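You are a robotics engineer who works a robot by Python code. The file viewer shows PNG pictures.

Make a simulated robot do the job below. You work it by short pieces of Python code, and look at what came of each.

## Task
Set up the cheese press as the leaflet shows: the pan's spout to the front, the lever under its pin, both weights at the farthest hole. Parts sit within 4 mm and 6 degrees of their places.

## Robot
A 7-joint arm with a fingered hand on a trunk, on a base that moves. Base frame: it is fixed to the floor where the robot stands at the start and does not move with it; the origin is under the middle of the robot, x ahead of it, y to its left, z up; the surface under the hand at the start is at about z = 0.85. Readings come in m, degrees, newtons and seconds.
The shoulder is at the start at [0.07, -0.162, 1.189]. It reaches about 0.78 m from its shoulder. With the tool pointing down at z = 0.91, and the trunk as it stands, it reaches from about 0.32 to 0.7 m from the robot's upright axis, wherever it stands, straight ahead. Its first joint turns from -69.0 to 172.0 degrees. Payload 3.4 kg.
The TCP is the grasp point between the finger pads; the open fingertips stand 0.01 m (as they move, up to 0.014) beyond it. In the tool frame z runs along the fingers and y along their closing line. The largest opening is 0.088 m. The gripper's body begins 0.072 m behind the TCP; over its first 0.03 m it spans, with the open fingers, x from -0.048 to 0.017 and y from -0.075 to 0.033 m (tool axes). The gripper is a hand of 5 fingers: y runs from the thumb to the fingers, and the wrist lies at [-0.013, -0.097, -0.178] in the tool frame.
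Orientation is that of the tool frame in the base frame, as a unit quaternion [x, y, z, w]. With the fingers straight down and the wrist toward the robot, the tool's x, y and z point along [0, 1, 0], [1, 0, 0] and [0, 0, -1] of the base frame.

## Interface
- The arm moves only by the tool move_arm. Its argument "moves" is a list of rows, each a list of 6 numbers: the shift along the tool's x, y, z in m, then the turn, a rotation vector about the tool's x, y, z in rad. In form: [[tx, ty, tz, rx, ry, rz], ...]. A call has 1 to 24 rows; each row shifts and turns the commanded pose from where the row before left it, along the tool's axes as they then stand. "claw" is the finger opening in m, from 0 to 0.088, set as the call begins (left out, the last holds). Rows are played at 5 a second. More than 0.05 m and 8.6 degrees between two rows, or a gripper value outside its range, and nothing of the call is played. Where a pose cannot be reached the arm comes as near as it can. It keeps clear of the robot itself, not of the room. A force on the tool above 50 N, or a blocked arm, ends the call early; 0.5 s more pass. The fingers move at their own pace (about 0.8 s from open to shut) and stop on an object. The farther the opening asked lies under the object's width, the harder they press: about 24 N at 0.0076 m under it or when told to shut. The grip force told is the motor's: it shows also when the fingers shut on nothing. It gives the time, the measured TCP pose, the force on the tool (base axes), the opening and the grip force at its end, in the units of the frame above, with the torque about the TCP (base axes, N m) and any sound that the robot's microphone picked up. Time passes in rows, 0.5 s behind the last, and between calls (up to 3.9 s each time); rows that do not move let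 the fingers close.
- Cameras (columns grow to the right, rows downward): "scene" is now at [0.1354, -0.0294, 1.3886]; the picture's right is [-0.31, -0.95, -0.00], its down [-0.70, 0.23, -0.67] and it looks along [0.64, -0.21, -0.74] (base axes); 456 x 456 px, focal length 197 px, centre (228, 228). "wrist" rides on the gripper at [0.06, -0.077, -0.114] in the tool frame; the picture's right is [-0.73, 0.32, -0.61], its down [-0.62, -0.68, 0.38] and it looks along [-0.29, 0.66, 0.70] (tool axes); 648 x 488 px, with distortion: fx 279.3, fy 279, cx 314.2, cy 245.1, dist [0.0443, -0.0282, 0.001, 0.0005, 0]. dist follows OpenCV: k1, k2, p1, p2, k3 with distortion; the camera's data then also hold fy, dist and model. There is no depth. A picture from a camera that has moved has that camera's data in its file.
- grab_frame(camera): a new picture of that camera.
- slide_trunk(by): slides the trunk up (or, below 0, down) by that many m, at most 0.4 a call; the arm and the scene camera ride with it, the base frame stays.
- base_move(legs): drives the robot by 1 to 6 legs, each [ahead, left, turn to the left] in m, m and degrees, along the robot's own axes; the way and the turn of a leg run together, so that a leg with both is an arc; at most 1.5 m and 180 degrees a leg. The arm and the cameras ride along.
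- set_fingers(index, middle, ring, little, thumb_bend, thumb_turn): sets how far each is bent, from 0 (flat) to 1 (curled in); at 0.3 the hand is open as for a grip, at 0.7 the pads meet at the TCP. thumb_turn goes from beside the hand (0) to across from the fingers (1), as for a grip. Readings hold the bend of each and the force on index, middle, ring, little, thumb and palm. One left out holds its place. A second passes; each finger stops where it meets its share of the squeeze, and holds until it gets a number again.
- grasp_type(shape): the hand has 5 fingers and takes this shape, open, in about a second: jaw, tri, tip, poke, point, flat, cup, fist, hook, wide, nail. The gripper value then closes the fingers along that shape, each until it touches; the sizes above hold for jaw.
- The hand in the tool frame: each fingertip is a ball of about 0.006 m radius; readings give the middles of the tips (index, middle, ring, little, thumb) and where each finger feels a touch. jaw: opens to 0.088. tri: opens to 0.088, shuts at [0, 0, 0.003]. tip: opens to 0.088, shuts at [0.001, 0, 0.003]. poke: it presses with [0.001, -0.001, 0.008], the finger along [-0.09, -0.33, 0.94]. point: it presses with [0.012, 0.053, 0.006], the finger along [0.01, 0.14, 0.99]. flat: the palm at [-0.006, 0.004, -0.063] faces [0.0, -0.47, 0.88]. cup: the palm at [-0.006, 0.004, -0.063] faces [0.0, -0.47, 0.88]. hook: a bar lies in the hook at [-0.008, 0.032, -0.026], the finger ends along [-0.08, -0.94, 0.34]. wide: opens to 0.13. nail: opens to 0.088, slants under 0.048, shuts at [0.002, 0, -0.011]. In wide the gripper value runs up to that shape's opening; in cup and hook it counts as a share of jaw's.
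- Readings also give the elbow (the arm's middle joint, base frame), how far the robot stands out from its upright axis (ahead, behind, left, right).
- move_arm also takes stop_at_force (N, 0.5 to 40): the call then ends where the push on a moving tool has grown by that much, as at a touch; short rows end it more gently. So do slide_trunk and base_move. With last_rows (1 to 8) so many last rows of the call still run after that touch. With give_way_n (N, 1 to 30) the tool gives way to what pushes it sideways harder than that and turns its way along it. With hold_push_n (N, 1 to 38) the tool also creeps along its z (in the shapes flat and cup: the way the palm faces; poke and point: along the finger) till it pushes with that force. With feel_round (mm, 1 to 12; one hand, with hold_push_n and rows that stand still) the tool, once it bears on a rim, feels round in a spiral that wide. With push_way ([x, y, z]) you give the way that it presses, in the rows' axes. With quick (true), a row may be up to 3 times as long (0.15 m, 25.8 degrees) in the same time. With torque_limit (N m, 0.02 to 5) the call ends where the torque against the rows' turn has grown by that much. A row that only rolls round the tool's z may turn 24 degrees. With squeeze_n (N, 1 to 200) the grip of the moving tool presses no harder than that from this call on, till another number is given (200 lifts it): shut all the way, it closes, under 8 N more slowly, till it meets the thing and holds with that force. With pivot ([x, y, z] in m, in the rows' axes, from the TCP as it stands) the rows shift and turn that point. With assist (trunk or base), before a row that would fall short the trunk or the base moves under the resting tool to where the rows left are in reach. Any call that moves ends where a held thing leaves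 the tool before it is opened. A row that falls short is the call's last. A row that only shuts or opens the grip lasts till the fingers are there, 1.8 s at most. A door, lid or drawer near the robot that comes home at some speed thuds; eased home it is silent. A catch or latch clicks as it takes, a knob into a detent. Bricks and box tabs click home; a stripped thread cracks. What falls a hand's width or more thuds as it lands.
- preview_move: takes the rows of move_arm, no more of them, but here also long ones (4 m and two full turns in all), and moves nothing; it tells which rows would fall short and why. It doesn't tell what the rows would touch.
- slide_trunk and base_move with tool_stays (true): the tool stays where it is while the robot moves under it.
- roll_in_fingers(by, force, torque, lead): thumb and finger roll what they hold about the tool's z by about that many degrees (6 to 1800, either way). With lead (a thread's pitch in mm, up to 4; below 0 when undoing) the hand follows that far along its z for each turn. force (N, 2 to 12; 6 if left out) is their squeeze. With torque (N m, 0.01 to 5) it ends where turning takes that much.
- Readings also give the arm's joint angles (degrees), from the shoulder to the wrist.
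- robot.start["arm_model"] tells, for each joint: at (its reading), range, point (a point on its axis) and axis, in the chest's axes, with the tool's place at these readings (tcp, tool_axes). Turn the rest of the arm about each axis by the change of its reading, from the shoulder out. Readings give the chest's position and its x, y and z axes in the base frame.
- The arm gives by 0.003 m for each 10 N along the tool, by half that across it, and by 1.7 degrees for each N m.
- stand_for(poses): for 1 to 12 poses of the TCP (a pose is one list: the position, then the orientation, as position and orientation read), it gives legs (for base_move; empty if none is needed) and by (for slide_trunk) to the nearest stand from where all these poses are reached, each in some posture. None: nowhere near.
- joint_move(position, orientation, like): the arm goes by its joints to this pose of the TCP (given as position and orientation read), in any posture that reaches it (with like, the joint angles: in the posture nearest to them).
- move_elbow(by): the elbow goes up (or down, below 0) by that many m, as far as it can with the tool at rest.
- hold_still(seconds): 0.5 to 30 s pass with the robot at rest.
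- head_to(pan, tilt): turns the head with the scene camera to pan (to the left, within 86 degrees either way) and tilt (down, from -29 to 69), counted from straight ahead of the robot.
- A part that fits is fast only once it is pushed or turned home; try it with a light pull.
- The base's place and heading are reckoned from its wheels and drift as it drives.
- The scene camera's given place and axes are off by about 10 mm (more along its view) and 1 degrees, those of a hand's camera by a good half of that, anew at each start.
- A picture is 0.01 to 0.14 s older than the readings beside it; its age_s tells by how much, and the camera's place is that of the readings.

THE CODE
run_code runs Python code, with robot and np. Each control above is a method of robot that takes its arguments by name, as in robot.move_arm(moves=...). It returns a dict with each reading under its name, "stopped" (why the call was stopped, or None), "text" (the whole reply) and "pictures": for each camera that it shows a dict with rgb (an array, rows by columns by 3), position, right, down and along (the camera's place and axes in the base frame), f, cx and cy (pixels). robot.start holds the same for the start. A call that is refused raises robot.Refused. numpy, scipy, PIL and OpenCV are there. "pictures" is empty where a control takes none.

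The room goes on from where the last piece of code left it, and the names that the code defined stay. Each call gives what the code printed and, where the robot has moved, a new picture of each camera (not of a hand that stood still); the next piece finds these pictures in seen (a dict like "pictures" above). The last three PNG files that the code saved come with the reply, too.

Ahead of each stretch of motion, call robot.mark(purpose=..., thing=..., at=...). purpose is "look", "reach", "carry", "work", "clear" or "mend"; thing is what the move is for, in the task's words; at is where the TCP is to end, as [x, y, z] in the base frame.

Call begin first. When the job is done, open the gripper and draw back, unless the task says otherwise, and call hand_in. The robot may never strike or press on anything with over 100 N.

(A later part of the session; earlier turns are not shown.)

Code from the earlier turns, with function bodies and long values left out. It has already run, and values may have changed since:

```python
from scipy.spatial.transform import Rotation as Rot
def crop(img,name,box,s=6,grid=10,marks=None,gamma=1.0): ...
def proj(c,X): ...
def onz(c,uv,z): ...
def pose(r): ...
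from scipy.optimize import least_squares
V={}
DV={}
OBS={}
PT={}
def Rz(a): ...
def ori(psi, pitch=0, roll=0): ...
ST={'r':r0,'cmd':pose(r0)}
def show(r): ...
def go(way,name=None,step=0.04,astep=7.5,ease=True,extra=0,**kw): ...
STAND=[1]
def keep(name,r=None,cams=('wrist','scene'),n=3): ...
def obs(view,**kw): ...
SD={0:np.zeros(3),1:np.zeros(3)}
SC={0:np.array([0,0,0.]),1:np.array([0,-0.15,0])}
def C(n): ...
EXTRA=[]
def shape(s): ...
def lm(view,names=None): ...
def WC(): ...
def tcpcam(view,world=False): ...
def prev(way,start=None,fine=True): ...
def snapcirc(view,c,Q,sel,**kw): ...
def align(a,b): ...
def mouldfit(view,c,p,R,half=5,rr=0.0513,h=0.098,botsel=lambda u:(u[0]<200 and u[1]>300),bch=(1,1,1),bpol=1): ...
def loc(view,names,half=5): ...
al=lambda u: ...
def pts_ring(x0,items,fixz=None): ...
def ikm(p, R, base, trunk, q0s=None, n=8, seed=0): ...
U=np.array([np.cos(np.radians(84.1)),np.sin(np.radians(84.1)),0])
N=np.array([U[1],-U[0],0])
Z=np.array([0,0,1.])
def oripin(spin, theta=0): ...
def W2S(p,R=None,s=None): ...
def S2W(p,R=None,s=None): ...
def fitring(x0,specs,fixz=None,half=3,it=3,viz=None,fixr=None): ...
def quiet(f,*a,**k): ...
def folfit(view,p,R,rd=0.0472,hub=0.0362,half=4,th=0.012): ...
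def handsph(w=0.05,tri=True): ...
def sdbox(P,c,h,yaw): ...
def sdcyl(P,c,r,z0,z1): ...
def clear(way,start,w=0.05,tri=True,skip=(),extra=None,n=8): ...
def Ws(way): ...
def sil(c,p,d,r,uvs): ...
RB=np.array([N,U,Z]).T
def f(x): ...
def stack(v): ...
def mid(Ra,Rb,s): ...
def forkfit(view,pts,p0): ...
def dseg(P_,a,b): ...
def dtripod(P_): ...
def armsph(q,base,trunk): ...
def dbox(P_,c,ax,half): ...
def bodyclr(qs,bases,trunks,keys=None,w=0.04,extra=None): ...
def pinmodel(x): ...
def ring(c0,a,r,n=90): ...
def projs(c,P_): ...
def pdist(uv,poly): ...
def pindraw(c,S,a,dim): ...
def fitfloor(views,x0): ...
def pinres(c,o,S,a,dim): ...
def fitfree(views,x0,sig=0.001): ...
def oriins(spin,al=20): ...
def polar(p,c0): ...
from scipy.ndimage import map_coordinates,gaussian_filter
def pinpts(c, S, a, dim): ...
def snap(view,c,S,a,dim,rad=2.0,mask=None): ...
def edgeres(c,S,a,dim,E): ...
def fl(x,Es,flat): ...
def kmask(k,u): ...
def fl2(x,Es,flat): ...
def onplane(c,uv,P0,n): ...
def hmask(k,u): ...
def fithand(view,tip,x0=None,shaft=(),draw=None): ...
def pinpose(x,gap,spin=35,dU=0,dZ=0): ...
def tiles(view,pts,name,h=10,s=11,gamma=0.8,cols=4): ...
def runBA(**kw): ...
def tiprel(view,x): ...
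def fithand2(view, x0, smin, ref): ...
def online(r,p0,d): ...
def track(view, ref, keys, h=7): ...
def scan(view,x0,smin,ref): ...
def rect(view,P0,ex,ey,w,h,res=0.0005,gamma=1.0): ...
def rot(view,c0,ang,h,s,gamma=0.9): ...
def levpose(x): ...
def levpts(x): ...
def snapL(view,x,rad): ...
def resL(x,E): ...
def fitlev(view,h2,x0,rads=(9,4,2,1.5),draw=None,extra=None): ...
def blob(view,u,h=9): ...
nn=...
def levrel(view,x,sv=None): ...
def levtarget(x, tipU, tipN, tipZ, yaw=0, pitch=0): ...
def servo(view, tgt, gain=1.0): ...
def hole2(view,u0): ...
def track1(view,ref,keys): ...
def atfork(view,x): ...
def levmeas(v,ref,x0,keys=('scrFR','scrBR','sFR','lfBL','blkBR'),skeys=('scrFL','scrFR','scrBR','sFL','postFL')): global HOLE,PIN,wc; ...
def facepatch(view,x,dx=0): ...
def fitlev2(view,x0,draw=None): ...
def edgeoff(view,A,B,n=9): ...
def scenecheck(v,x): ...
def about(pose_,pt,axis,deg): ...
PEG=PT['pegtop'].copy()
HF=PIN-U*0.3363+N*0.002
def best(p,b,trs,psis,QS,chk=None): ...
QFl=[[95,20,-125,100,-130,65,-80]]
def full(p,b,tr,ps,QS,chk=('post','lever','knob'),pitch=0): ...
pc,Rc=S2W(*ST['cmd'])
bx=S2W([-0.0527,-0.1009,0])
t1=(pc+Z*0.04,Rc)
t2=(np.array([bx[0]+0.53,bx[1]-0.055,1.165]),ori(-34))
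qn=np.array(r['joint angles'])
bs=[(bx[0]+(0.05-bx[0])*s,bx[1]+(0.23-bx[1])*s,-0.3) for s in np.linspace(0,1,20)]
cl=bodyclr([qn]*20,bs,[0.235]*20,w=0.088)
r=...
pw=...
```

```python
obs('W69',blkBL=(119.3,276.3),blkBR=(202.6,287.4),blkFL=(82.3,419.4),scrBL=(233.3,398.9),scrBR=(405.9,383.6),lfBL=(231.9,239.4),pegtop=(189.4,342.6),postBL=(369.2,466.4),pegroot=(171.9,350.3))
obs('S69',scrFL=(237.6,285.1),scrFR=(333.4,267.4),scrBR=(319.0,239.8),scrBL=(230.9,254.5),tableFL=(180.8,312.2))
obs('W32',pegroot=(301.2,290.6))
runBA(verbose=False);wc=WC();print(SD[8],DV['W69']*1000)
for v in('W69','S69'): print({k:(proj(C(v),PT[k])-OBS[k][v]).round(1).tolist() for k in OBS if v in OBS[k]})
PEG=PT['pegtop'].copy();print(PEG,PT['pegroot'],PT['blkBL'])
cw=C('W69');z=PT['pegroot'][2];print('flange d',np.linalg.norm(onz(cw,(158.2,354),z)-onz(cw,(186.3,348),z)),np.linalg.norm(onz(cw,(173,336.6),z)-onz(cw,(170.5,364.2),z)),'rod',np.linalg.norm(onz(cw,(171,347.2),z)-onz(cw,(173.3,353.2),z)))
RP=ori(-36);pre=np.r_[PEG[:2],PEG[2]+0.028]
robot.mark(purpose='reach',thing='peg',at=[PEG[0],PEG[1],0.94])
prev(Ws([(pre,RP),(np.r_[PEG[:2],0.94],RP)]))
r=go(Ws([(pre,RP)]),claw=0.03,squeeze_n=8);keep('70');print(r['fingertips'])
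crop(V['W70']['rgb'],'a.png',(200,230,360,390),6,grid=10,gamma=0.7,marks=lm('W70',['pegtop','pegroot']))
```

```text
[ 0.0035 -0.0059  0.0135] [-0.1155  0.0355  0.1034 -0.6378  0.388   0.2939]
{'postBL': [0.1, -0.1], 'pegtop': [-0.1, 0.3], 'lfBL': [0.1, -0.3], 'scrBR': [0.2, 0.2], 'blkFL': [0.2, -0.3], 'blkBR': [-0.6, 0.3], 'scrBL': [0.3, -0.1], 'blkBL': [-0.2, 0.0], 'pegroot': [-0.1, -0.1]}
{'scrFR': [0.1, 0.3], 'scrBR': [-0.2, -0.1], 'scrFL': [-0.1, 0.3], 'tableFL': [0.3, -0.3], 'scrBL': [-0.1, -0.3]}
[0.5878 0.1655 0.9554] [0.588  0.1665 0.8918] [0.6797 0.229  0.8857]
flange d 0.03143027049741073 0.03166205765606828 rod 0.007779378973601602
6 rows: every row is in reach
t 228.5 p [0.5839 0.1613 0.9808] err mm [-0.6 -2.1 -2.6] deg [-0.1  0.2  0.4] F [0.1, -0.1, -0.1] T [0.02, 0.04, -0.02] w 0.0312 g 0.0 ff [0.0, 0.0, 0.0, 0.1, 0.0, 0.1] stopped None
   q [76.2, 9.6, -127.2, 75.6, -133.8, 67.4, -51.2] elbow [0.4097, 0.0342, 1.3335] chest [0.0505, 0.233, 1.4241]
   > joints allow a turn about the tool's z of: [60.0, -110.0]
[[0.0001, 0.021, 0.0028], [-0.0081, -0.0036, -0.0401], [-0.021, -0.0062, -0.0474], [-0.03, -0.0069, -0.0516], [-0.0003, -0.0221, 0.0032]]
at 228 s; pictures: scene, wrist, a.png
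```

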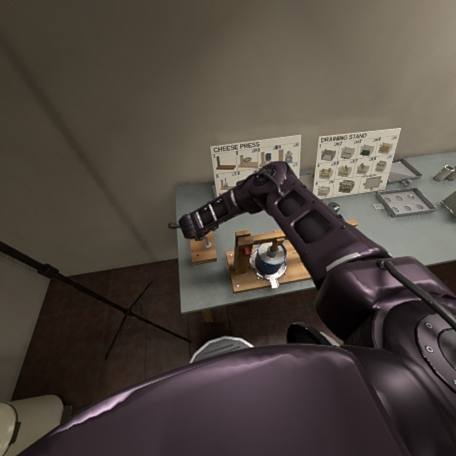

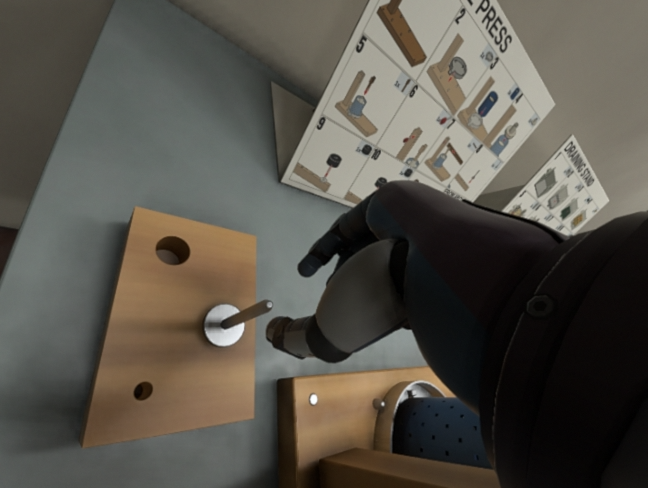

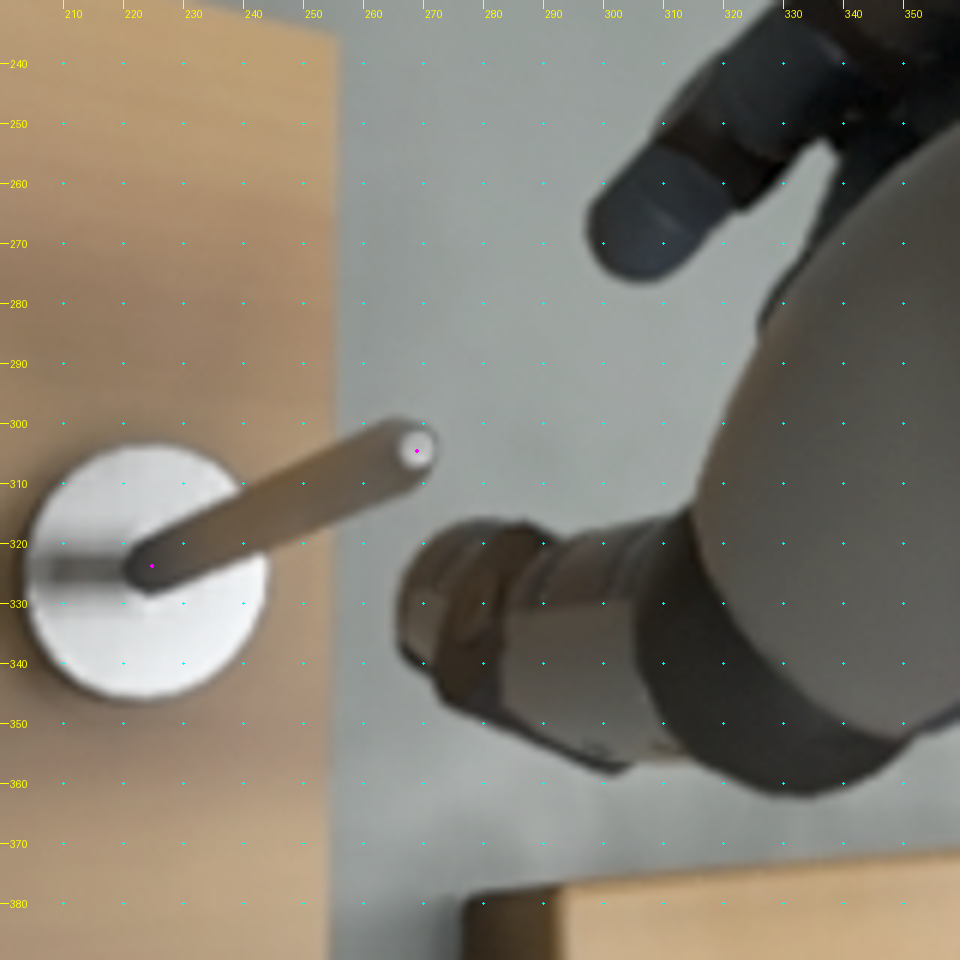

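```python
pw=dict(blkBL=(135.3,207),blkBR=(256.3,235.5),blkFL=(82,447),scrBL=(313.7,399.6),lfBL=(280.5,181),pegtop=(268.9,304.2));tiles('W70',pw,'a.png',h=9,s=12,cols=3)
def ellfit(view,u0,r0,skip=None,n=48):
    im=gaussian_filter(V[view]['rgb'].astype(float),(0.5,0.5,0));im=im[...,2];E=[];ts=np.arange(r0-4,r0+4,0.1)
    for t in np.linspace(0,2*np.pi,n,endpoint=False):
        if skip and any(a<np.degrees(t)<b for a,b in skip): continue
        d=np.array([np.cos(t),np.sin(t)]);pr=map_coordinates(im,[u0[1]+d[1]*ts,u0[0]+d[0]*ts],order=3,prefilter=False);g=pr[:-10]-pr[10:];j=g.argmax()
        if 0<j<len(g)-1:E.append(u0+d*ts[j+5])
    return np.array(E)
E70=ellfit('W70',np.array([223.9,324.6]),20.7,skip=[(315,360),(-1,3),(155,205)]);print(len(E70))
crop(V['W70']['rgb'],'b.png',(195,290,280,355),11,grid=0,gamma=0.8,marks=E70)
```

```text
35
at 228 s; pictures: a.png, b.png
```

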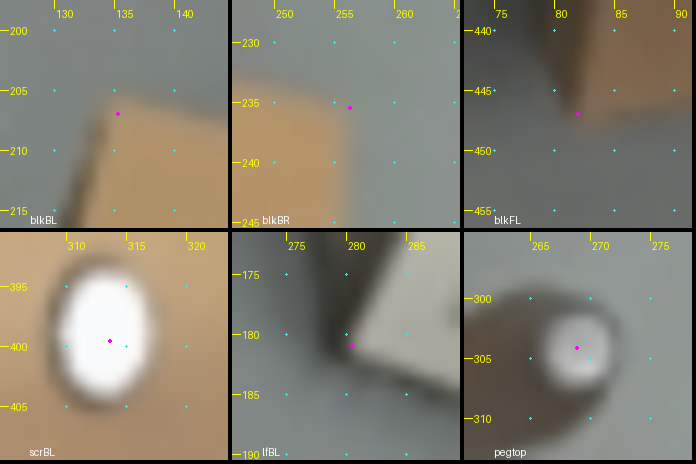

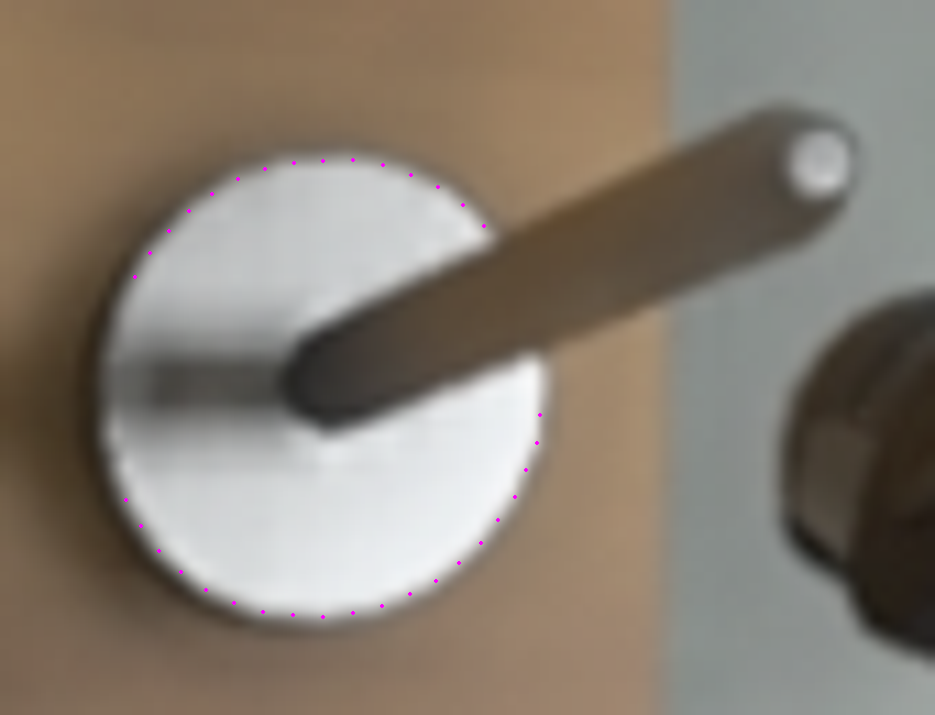

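```python
obs('W70',blkBL=(134.7,205.5),blkBR=(256.3,235.5),blkFL=(81.8,448.0),scrBL=(313.2,399.0),lfBL=(280.3,181.3),pegtop=(269.1,304.4))
runBA(verbose=False);wc=WC();PEG=PT['pegtop'].copy();print(PEG,{k:(proj(C('W70'),PT[k])-OBS[k]['W70']).round(1).tolist() for k in OBS if 'W70' in OBS[k]})
E69=ellfit('W69',np.array([171.9,350.3]),13.8,skip=[(310,360),(-1,3),(150,210)]);E32=ellfit('W32',np.array([300.8,291.6]),16.5,skip=[(310,360),(-1,3),(170,225)])
def circres(c,E,c0,a,r):
    out=[]
    for uv in E:
        X=onplane(c,uv,c0,a);out.append((np.linalg.norm(X-c0)-r)*c['f']/np.linalg.norm(c0-c['position']))
    return np.array(out)
s=least_squares(lambda x:np.concatenate([circres(C(v),E,x[:3],Z,x[3]) for v,E in(('W69',E69),('W70',E70),('W32',E32))]),[0.588,0.166,0.89,0.015],loss='soft_l1',x_scale=1e-3);print(s.x,np.sqrt(np.mean(s.fun**2)));FLG=s.x.copy()
PL=np.linalg.norm(PEG-FLG[:3]);print('len',PL)
G=PEG+(FLG[:3]-PEG)*0.018/PL
p,R=tcpcam('W70',True);print(R.T@(G-p))
tg=servo('W70',(G-R[:,2]*0.003,R));r=go(Ws([tg]),step=0.012,stop_at_force=3,extra=1);keep('71',cams=('wrist',))
crop(V['W71']['rgb'],'a.png',(220,230,360,370),7,grid=10,gamma=0.7,marks=lm('W71',['pegtop'])+[proj(C('W71'),FLG[:3])]+[proj(wc,np.array([0,0,z])) for z in(-0.015,0.003,0.0485)])
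```

```text
[0.5878 0.1655 0.9554] {'pegtop': [0.2, 0.2], 'lfBL': [-0.4, 0.1], 'blkFL': [0.1, -0.2], 'blkBR': [-0.4, 0.2], 'scrBL': [0.3, -0.1], 'blkBL': [-0.1, -0.1]}
[0.5879 0.166  0.891  0.0155] 0.21984093018064832
len 0.06441991476634211
[ 0.0018 -0.0015  0.0441]
t 230.7 p [0.5838 0.1645 0.9404] err mm [-0.5 -1.1 -1.9] deg [-0.1  0.2  0.4] F [-0.1, -0.3, -0.4] T [0.0, 0.0, 0.0] w 0.0301 g 0.0 ff [0.0, 0.0, 0.0, 0.1, 0.1, 0.0] stopped None
   q [68.3, 7.3, -124.3, 65.5, -138.1, 64.7, -53.9] elbow [0.3958, 0.0481, 1.2941] chest [0.0504, 0.2332, 1.4246]
   > joints allow a turn about the tool's z of: [40.0, -110.0]
at 231 s; pictures: scene, wrist, a.png
```

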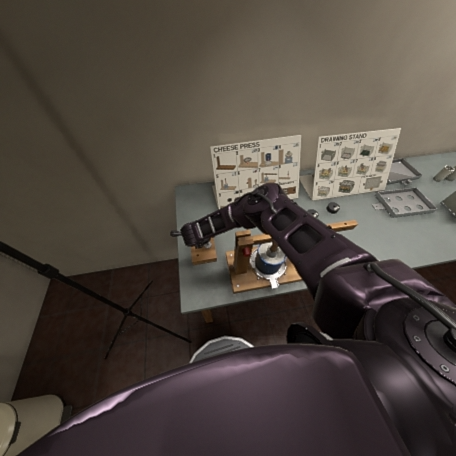

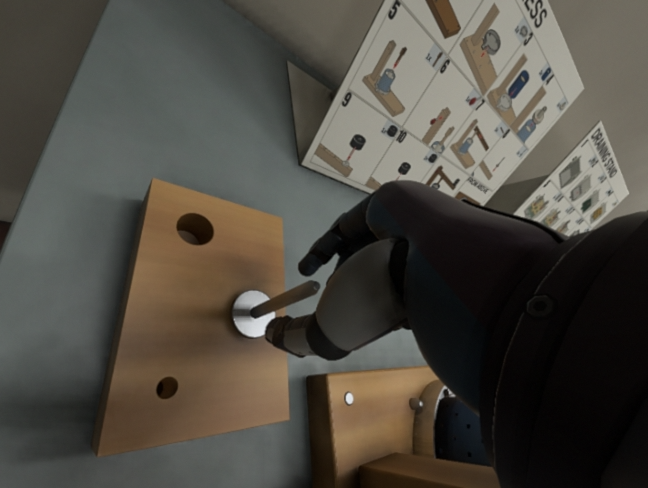

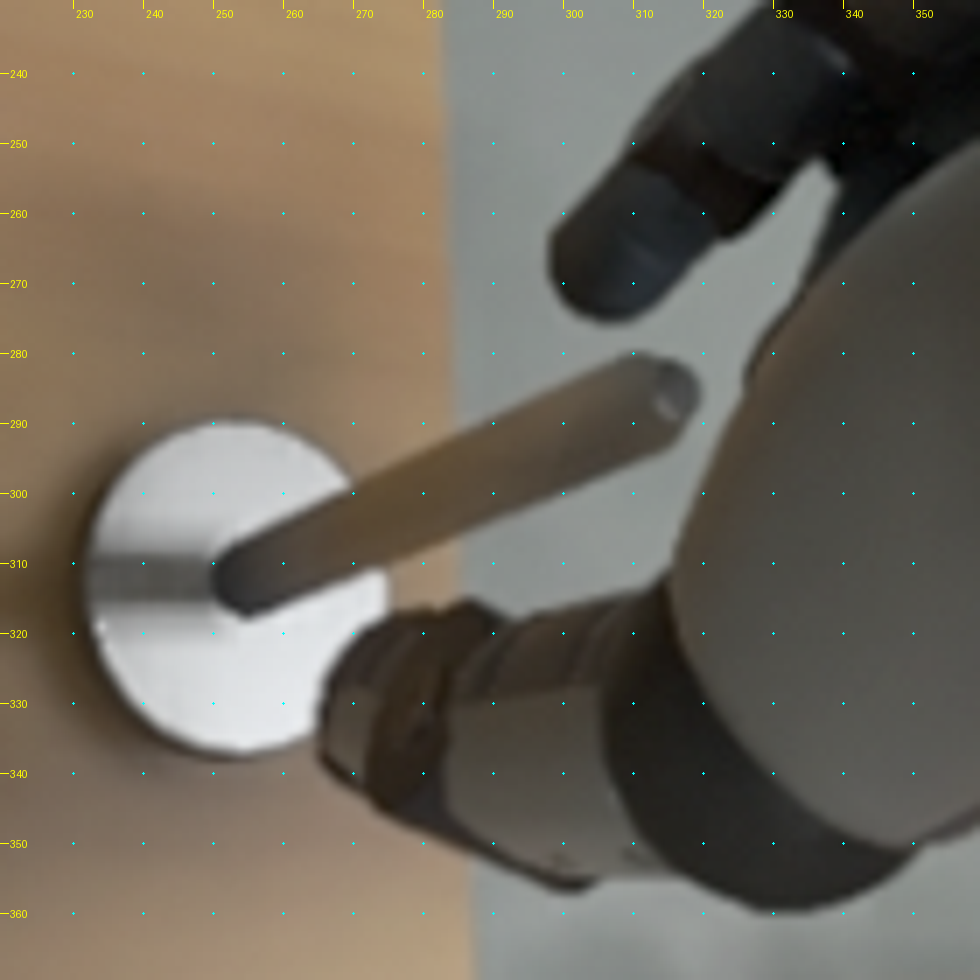

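```python
def pegfit(view,top,E,x0=None,prior=None):
    # flange centre and axis (toward the lower end) in the tool frame
    def un(x): a=np.array([x[3],x[4],1.]);return x[:3],a/np.linalg.norm(a)
    def f(x):
        c0,a=un(x);res=[circres(wc,E,c0,a,FLG[3])/0.3]
        if top is not None: res.append((proj(wc,c0-a*PL)-top)/0.3)
        if prior: res.append(prior(c0,a))
        return np.concatenate(res)
    s=least_squares(f,[0,0,0.049,0,0] if x0 is None else x0,loss='soft_l1',x_scale=[1e-3]*3+[.01]*2);c0,a=un(s.x)
    print(view,'flange',(c0*1000).round(1),'tilt deg',np.degrees(s.x[3:]).round(1),'at pinch',((c0+a*(0.003-c0[2])/a[2])*1000).round(1),'rms',np.sqrt(np.mean(s.fun**2)).round(2));return s.x
E71=ellfit('W71',np.array([253.3,313.2]),22.8,skip=[(315,360),(-1,70),(160,200)])
g71=pegfit('W71',(316.5,286),E71)
R=tcpcam('W71',True)[1];ax=R.T@(FLG[:3]-PEG)/PL;print(np.degrees(ax[:2]))
g71=pegfit('W71',(316.5,286),E71,prior=lambda c0,a:(a-ax)[:2]/0.005);print(r['fingertips'])
```

```text
W71 flange [-0.2 -0.2 49.1] tilt deg [ 0.9 -0.3] at pinch [-1.   0.1  3. ] rms 0.71
[ 0.5234 -0.1315]
W71 flange [-0.2 -0.2 48.9] tilt deg [ 0.7 -0.2] at pinch [-0.8 -0.1  3. ] rms 0.73
[[0.0001, 0.021, 0.0028], [-0.0081, -0.0036, -0.0401], [-0.0204, -0.006, -0.0457], [-0.03, -0.0069, -0.0516], [-0.0003, -0.0221, 0.0032]]
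at 231 s; pictures: none, as the robot has not moved
```

```python
r=robot.move_arm(moves=[[0]*6]*2,claw=0.0,squeeze_n=5);ST['r']=r;show(r);print(r['fingertips'])
keep('72',cams=('wrist',));crop(V['W72']['rgb'],'a.png',(220,230,360,370),7,grid=10,gamma=0.7)
```

```text
t 232.7 p [0.5838 0.1646 0.9404] err mm [-0.5 -1.  -1.9] deg [-0.1  0.2  0.4] F [-0.6, 0.6, 0.1] T [-0.01, -0.02, 0.0] w 0.0006 g 2.8 ff [5.2, 0.0, 0.1, 0.0, 5.1, 0.0] stopped None
   q [68.3, 7.3, -124.3, 65.5, -138.1, 64.7, -53.9] elbow [0.3958, 0.0481, 1.2941] chest [0.0505, 0.2332, 1.4246]
   > mean force: [0.04, 0.02, 0.06]
   > touch: [[-0.0003, 0.0047, 0.004], -, -, -, [-0.0008, -0.0037, 0.0038]]
   > joints allow a turn about the tool's z of: [40.0, -110.0]
[[0.001, 0.0068, 0.0038], [-0.0077, -0.0029, -0.0459], [-0.0205, -0.0062, -0.0513], [-0.0302, -0.0067, -0.056], [0.0, -0.008, 0.0028]]
at 233 s; pictures: scene, wrist, a.png
```

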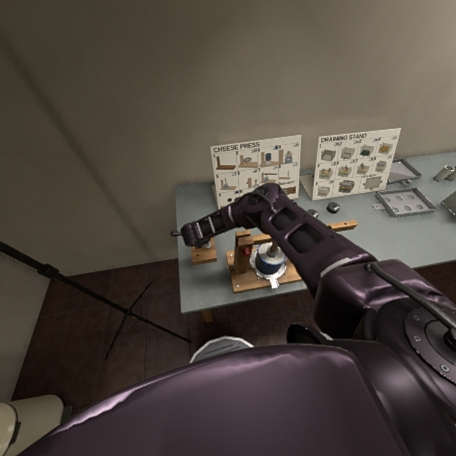

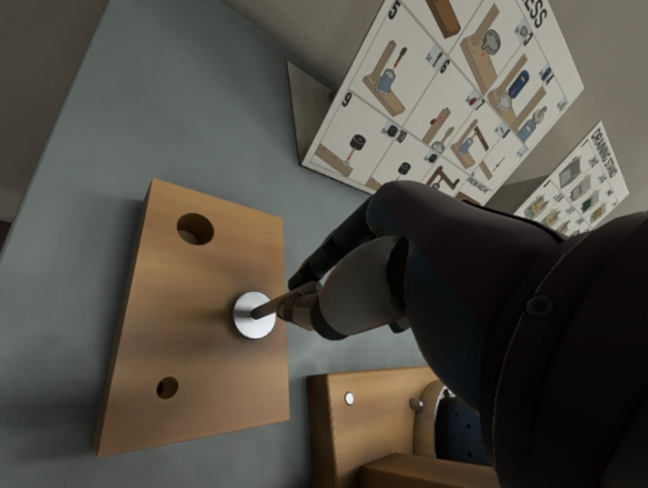

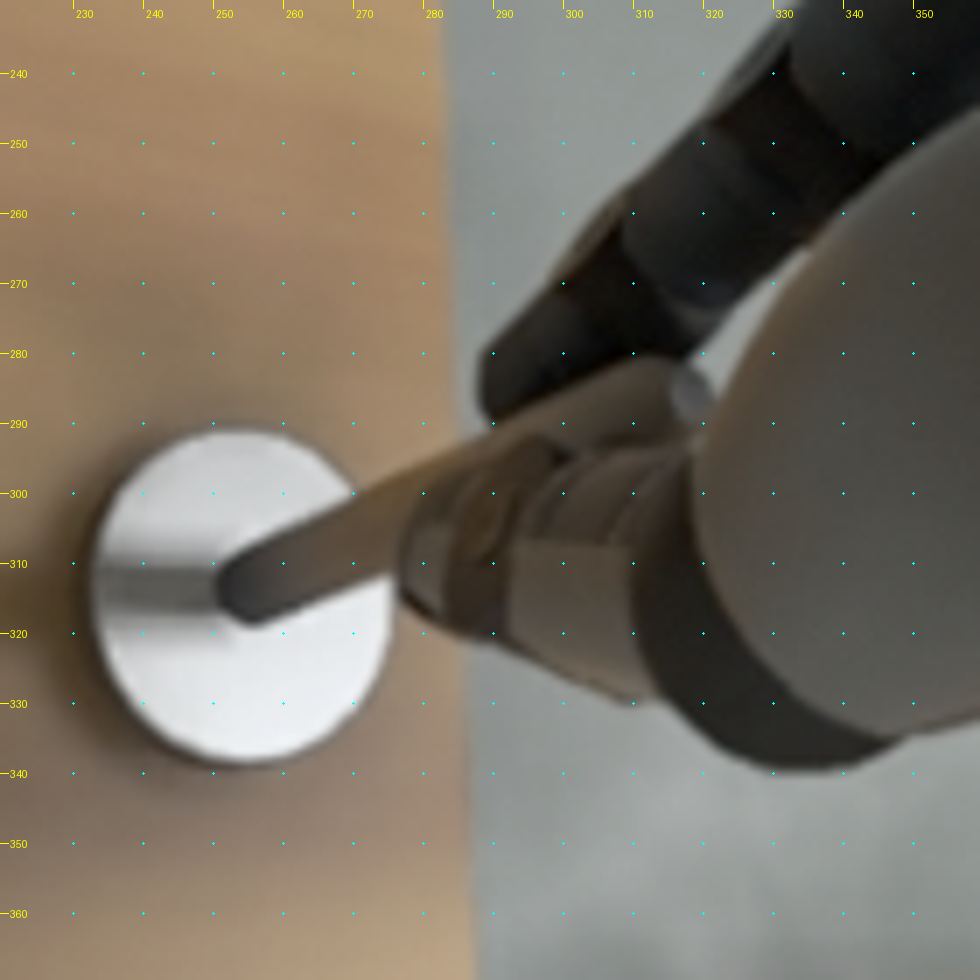

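```python
robot.mark(purpose='carry',thing='peg',at=(HF+Z*0.055).tolist())
pc,Rc=S2W(*ST['cmd']);r=go(Ws([(pc+Z*0.05,Rc)]),step=0.01,stop_at_force=4);print(r['fingertips'])
keep('73');crop(V['W73']['rgb'],'a.png',(200,240,340,380),7,grid=10,gamma=0.7);crop(V['S73']['rgb'],'b.png',(170,205,240,275),13,grid=10,gamma=0.7)
```

```text
t 235.2 p [0.5846 0.1633 0.9913] err mm [ 0.3 -2.3 -1. ] deg [-0.1  0.2  0.1] F [0.6, 0.4, 0.1] T [0.01, 0.0, 0.01] w 0.0011 g 5.1 ff [5.2, 0.0, 0.0, 0.1, 4.9, 0.0] stopped None
   q [75.3, 11.2, -122.8, 77.1, -135.7, 70.6, -53.4] elbow [0.4056, 0.0273, 1.3349] chest [0.0505, 0.2331, 1.4246]
   > touch: [[-0.0002, 0.0035, 0.0039], -, -, -, [-0.0009, -0.0039, 0.0033]]
   > joints allow a turn about the tool's z of: [60.0, -100.0]
[[0.001, 0.0068, 0.0038], [-0.0081, -0.0033, -0.0472], [-0.0213, -0.0046, -0.0542], [-0.0313, -0.005, -0.0583], [-0.0004, -0.0089, 0.0017]]
at 235 s; pictures: scene, wrist, a.png, b.png
```

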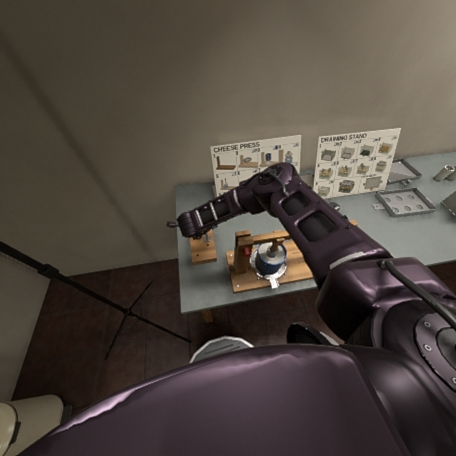

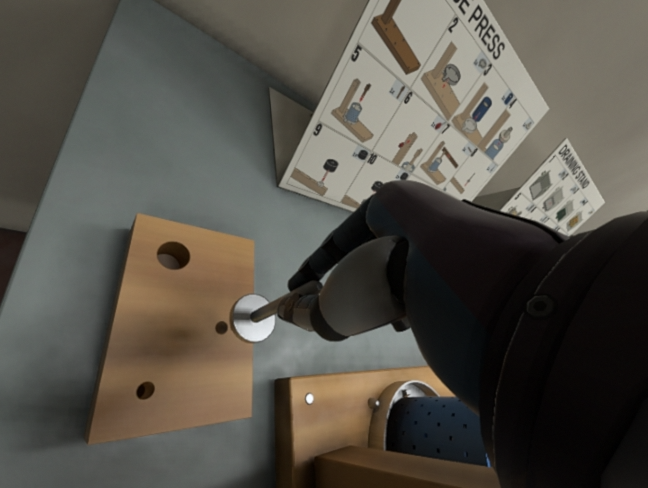

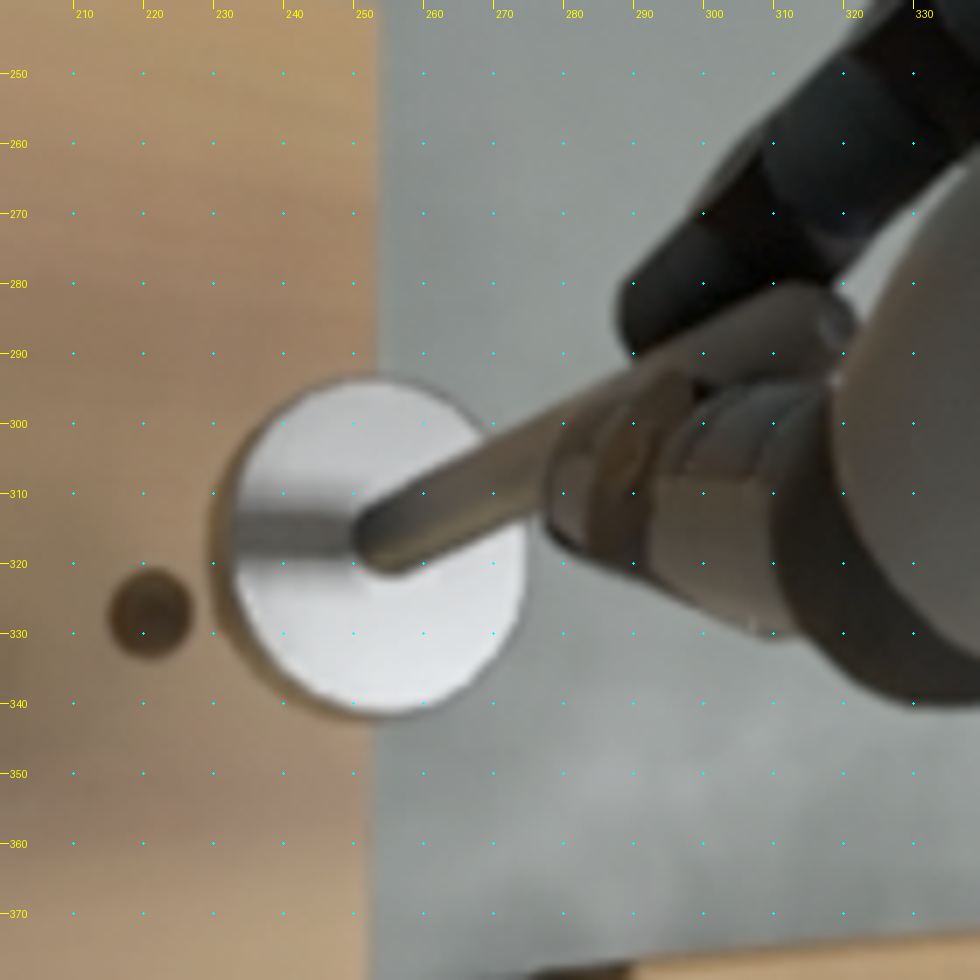

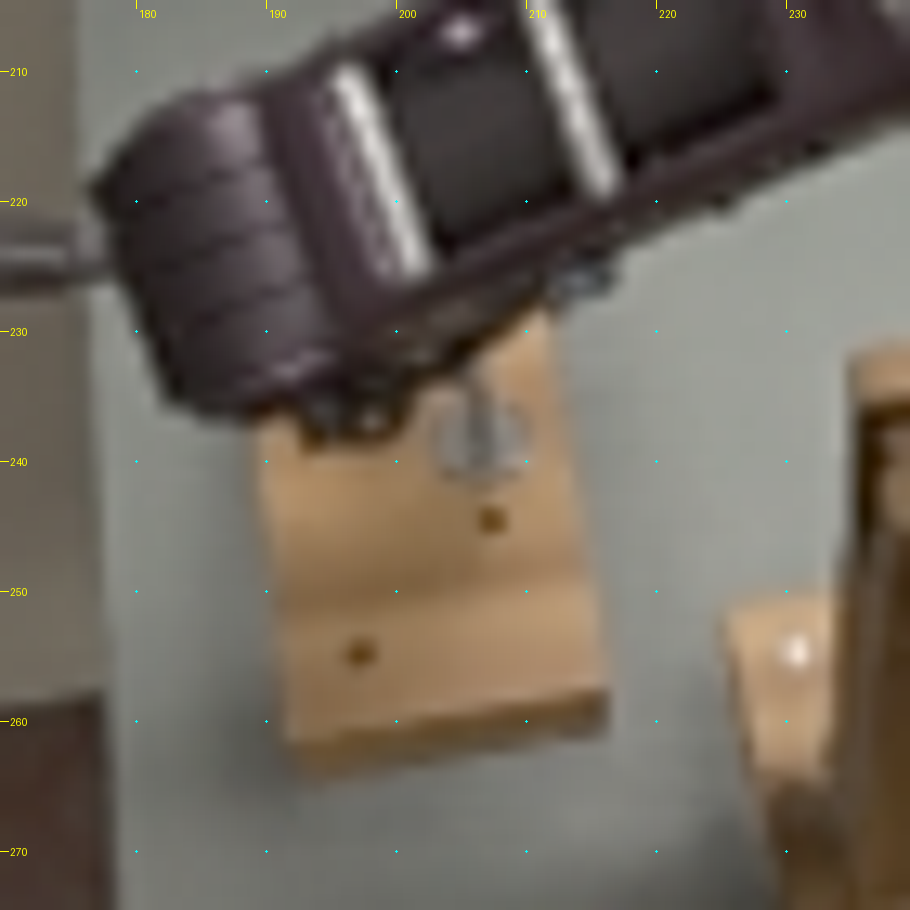

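```python
RH=ori(-28)
way=[(np.array([0.585,0.16,1.10]),Rc),(np.array([0.565,0.10,1.185]),ori(-35)),(np.array([0.51,-0.07,1.21]),ori(-32)),(np.r_[HF[:2],1.20],RH)]
PEGS=np.array([[0,0,0.05,0.016],[0,0,0.08,0.005]]);B8=(*S2W([0.0494,0.2315,0])[:2],-1.4+np.degrees(SD[8][2]))
clear(way,S2W(*ST['cmd']),w=0.01,extra=PEGS,skip=('peg','block'))
if prev(Ws(way+[(np.r_[HF[:2],1.145],RH)])):
    r=go(Ws(way),step=0.035,extra=1);keep('74');print(r['fingertips'])
    crop(V['W74']['rgb'],'a.png',(130,200,350,400),4.6,grid=10,gamma=0.7,marks=[proj(C('W74'),HF+U*d) for d in(0,0.056,0.112)])
```

```text
{'lever': (0.017, 4.0, [0.0, 0.0, 0.08])}
17 rows: every row is in reach
t 240.1 p [ 0.4117 -0.2667  1.1999] err mm [ 0.9 -0.7 -0.1] deg [-0.2  0.   0.1] F [-0.2, -0.5, -0.6] T [0.02, 0.03, -0.02] w 0.0006 g 5.5 ff [4.9, 0.0, 0.1, 0.1, 4.6, 0.0] stopped None
   q [115.2, 105.8, -117.6, 112.8, -121.7, 60.6, -137.6] elbow [0.0578, -0.2333, 1.385] chest [0.0475, 0.231, 1.4226]
   > touch: [[0.0006, 0.0045, 0.0039], -, -, -, [-0.0008, -0.0043, 0.0026]]
   > joints allow a turn about the tool's z of: [30.0, -20.0]
[[0.001, 0.0068, 0.0038], [-0.0081, -0.0033, -0.0472], [-0.0213, -0.0046, -0.0542], [-0.0313, -0.005, -0.0583], [-0.0006, -0.0088, 0.0033]]
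at 240 s; pictures: scene, wrist, a.png
```

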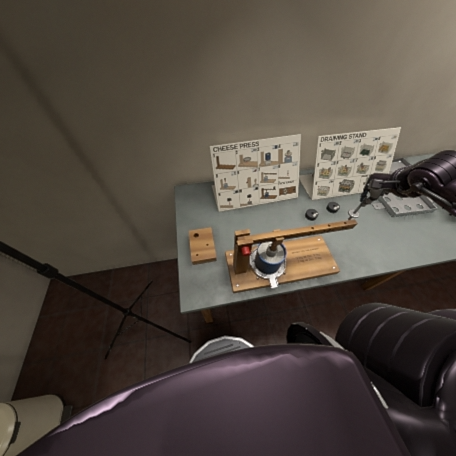

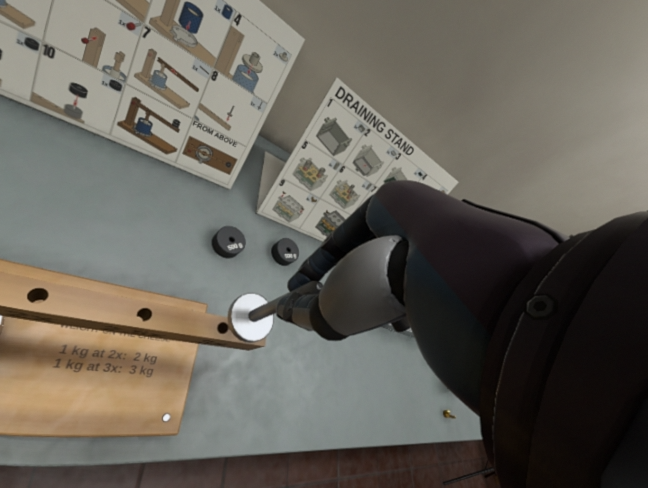

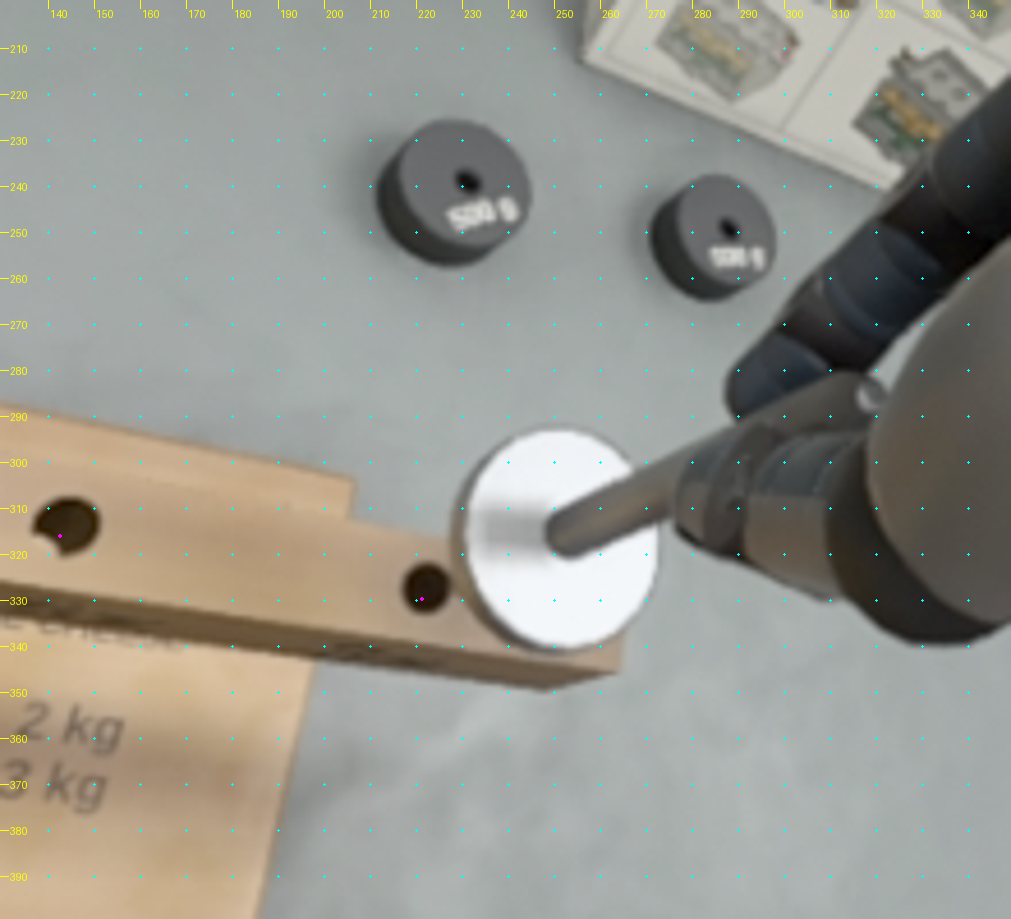

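```python
pw=dict(f1=(222.2,327.3),f2=(144.3,313.7),f3=(37.5,294.5),scrFR=(166,417.5),bBR=(207,303.5),bFR=(177,434),w1=(231.3,239),w2=(288.2,249.1),top=(318.5,285.7),endF=(264.7,345.6));tiles('W74',pw,'a.png',h=11,s=9,cols=5)
crop(V['S74']['rgb'],'b.png',(300,195,375,245),13,grid=5,gamma=0.8)
E74=ellfit('W74',np.array([251.8,316.6]),22,skip=[(315,360),(-1,3),(160,200)]);g74=pegfit('W74',(318.5,285.7),E74)
```

```text
W74 flange [-0.6 -2.2 50. ] tilt deg [ 2.  -3.7] at pinch [-2.3  0.8  3. ] rms 0.67
at 240 s; pictures: a.png, b.png
```

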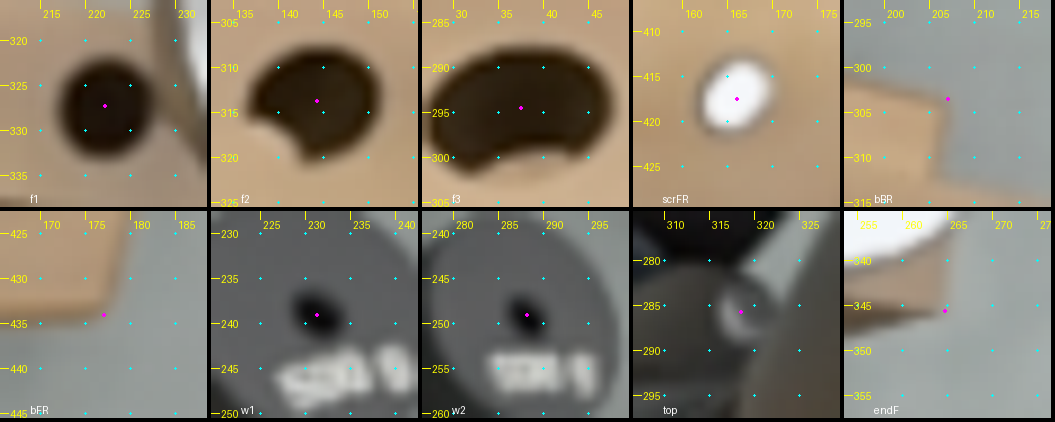

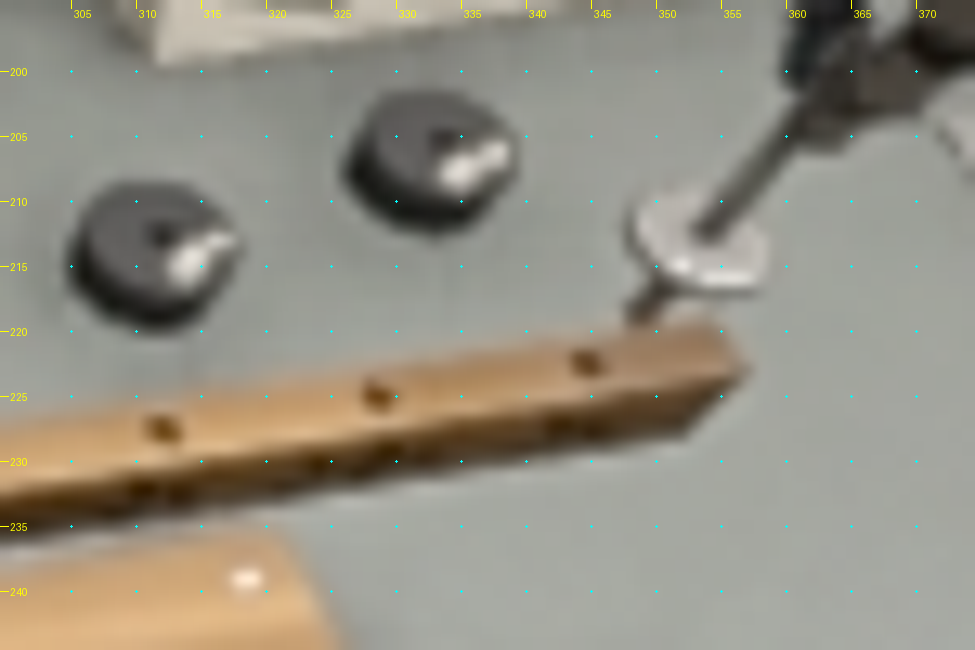

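```python
obs('W74',f1=(222.2,327.5),f2=(144.1,313.8),f3=(37.2,294.9),scrFR=(165.9,417.3),bBR=(207,303.5),w1=(231.2,238.9),w2=(288.2,249.2))
obs('S74',f1=(344.6,222.5),f2=(328.5,225.0),f3=(312.0,227.5),scrBR=(318.5,239.1),w1=(311.9,212.7),w2=(333.4,205.3));track1('S74','S69',['scrFL','scrBL','scrFR'])
EXTRA.append(lambda X:np.array([(np.linalg.norm(X['f1']-X['f2'])-0.056)/0.0002,(np.linalg.norm(X['f3']-X['f2'])-0.056)/0.0002,*((X['f1']+X['f3']-2*X['f2'])/0.0003)]))
runBA(verbose=False);wc=WC();HOLE=PT['hole'].copy();PIN=HOLE+N*0.0238
for v in('W74','S74'): print({k:(proj(C(v),PT[k])-OBS[k][v]).round(1).tolist() for k in OBS if v in OBS[k]})
print([(RB.T@(PT[k]-PIN)*1000).round(1) for k in('f1','f2','f3')],PT['w1'],PT['w2'])
HF=PT['f1'].copy();cw=C('W74');print('hole d',np.linalg.norm(onz(cw,(222.4,322),HF[2])-onz(cw,(222,333.2),HF[2])))
pp=lambda c0,a:np.r_[((c0+a*(0.003-c0[2])/a[2])[:2]-[-0.001,0.0])/0.0005,(c0[2]-0.0492)/0.0006]
g74=pegfit('W74',(318.5,285.7),E74,prior=pp)
def pegrel(v,g,Lt=0.031):
    p,R=tcpcam('W'+v,True);a=np.array([g[3],g[4],1.]);a/=np.linalg.norm(a);Fw=p+R@g[:3];aw=R@a
    print('flange rel',(RB.T@(Fw-HF)*1000).round(1),'tip rel',(RB.T@(Fw+aw*Lt-HF)*1000).round(1),'lean',np.degrees(RB.T@aw)[:2].round(1))
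    if 'S'+v in V: print([proj(C('S'+v),Fw+aw*t).round(1) for t in(0,0.025,0.03,0.035)])
    return Fw,aw
Fw,aw=pegrel('74',g74)
```

```text
{'scrFR': [0.0, 0.0], 'w2': [0.1, -0.1], 'bBR': [0.1, 0.3], 'w1': [-0.1, -0.0], 'f1': [0.1, -0.0], 'f2': [-0.1, 0.1], 'f3': [0.0, -0.1]}
{'scrFR': [-0.4, 0.3], 'w2': [0.1, -0.0], 'scrBR': [0.1, -0.2], 'scrFL': [-0.1, 0.2], 'w1': [0.0, -0.1], 'scrBL': [0.0, -0.2], 'f1': [-0.1, 0.0], 'f2': [0.0, 0.0], 'f3': [0.2, 0.1]}
[array([   2.3, -337.2,   13. ]), array([   2. , -281.2,   13.5]), array([   1.7, -225.2,   13.9])] [ 0.6234 -0.3545  0.8757] [ 0.6349 -0.4806  0.8757]
hole d 0.008626684084231496
W74 flange [-0.5 -2.4 49.6] tilt deg [ 2.  -3.6] at pinch [-2.1  0.6  3. ] rms 0.79
flange rel [-2.2  1.1 54. ] tip rel [-3.7  2.7 23. ] lean [-2.6  3. ]
[array([353.5, 212.6]), array([349., 218.]), array([348.1, 219. ]), array([347.3, 220.1])]
at 240 s; pictures: none, as the robot has not moved
```

```python
def pegtarget(v,g,h,Lt=0.031,gain=1.0):
    p,R=tcpcam('W'+v,True);a=np.array([g[3],g[4],1.]);a/=np.linalg.norm(a);aw=R@a;ax=np.cross(aw,-Z);R2=Rot.from_rotvec(ax*gain).as_matrix()@R
    return HF+Z*h-R2@(g[:3]+a*Lt),R2
tg=servo('W74',pegtarget('74',g74,0.006))
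r=go(Ws([tg]),step=0.007,astep=1.5,extra=1);keep('75');print(r['fingertips'])
crop(V['W75']['rgb'],'a.png',(130,240,350,380),4.6,grid=10,gamma=0.7,marks=[proj(C('W75'),PT[k]) for k in('f1','f2')]);crop(V['S75']['rgb'],'b.png',(320,200,375,240),18,grid=5,gamma=0.8)
```

```text
t 241.0 p [ 0.4104 -0.2644  1.1815] err mm [-0.6  0.  -1.5] deg [ 0.  -0.3  0.1] F [-0.3, -0.8, 0.4] T [0.04, 0.01, 0.02] w 0.0 g 5.4 ff [5.1, 0.0, 0.0, 0.1, 5.1, 0.1] stopped None
   q [113.7, 107.1, -121.5, 115.4, -130.5, 55.7, -131.8] elbow [0.0476, -0.2303, 1.3804] chest [0.0473, 0.231, 1.4226]
   > touch: [[0.0004, 0.0041, 0.005], -, -, -, [0.0, -0.0043, 0.0026]]
   > joints allow a turn about the tool's z of: [40.0, -20.0]
[[0.001, 0.0068, 0.0038], [-0.0081, -0.0033, -0.0472], [-0.0213, -0.0046, -0.0542], [-0.0313, -0.005, -0.0583], [0.0011, -0.0079, 0.003]]
at 241 s; pictures: scene, wrist, a.png, b.png
```

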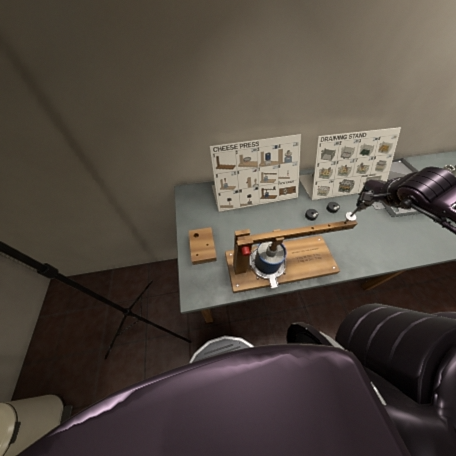

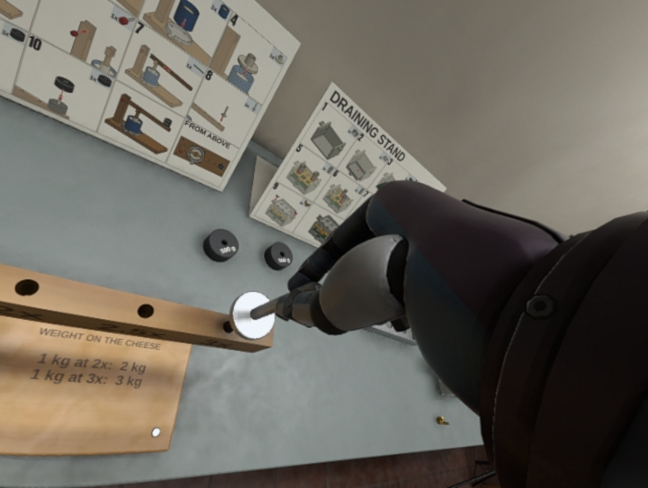

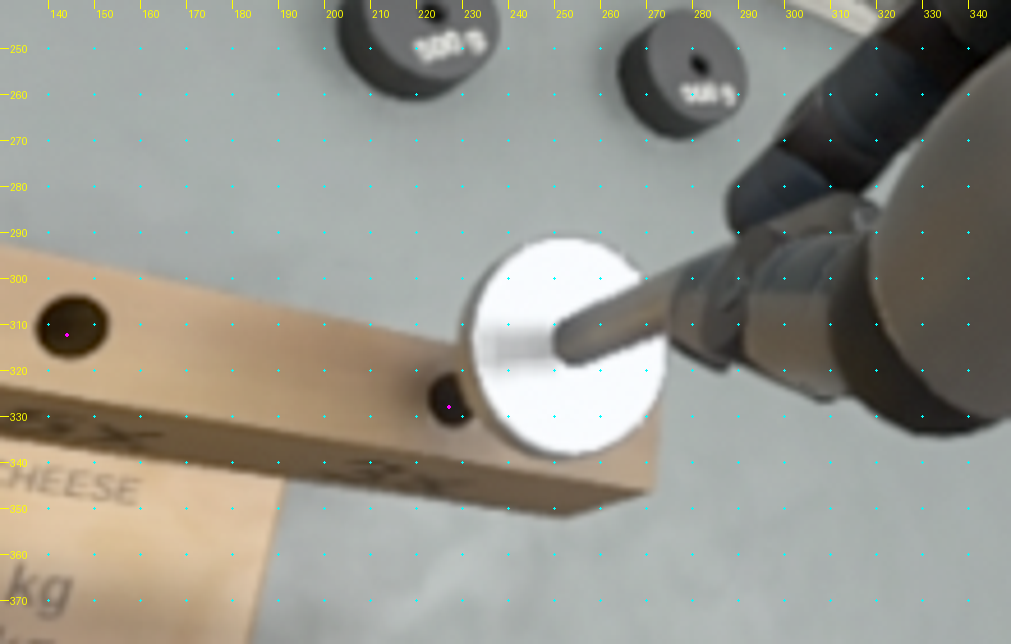

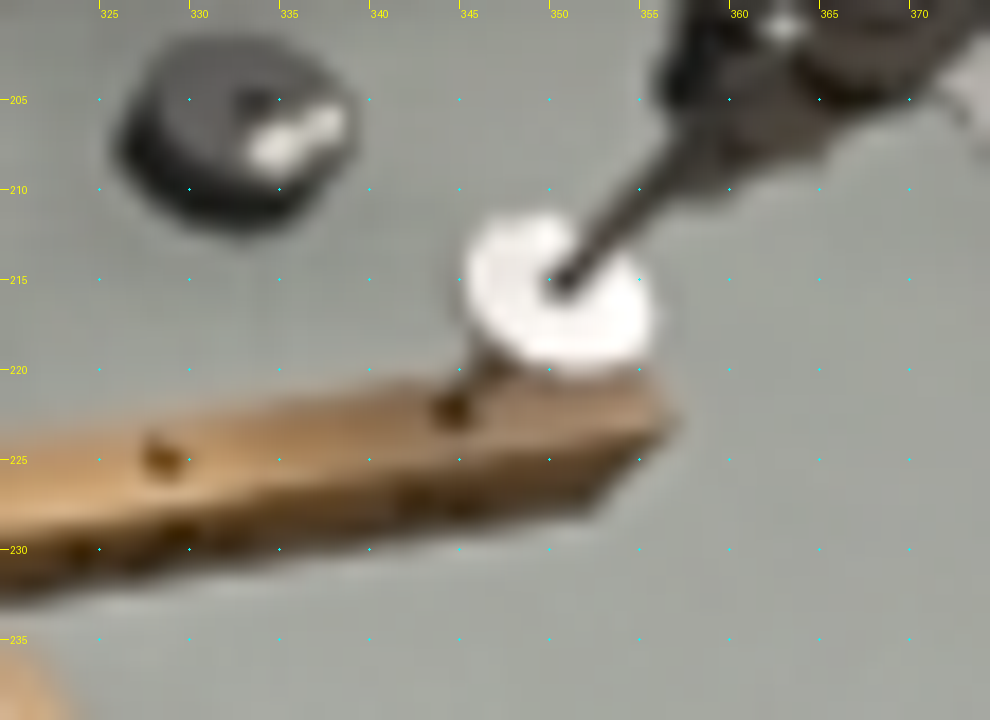

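```python
pw=dict(f2=(145.3,310.6),f3=(26.5,287.5),scrFR=(155.5,432.5),w1=(224,242.8),w2=(281.6,253.5),top=(317.5,286),f1=(228,326.3));tiles('W75',pw,'a.png',h=13,s=9,cols=4)
E75=ellfit('W75',np.array([253.3,314.8]),22,skip=[(315,360),(-1,3),(160,200)]);g75=pegfit('W75',(317.5,286.2),E75,prior=pp);g75b=pegfit('W75',None,E75,prior=pp)
```

```text
W75 flange [-0.9 -0.5 50. ] tilt deg [ 1.3 -1.5] at pinch [-2.   0.8  3. ] rms 0.81
W75 flange [-1.5  0.4 51.8] tilt deg [-0.1  0.1] at pinch [-1.4  0.3  3. ] rms 0.81
at 241 s; pictures: a.png
```

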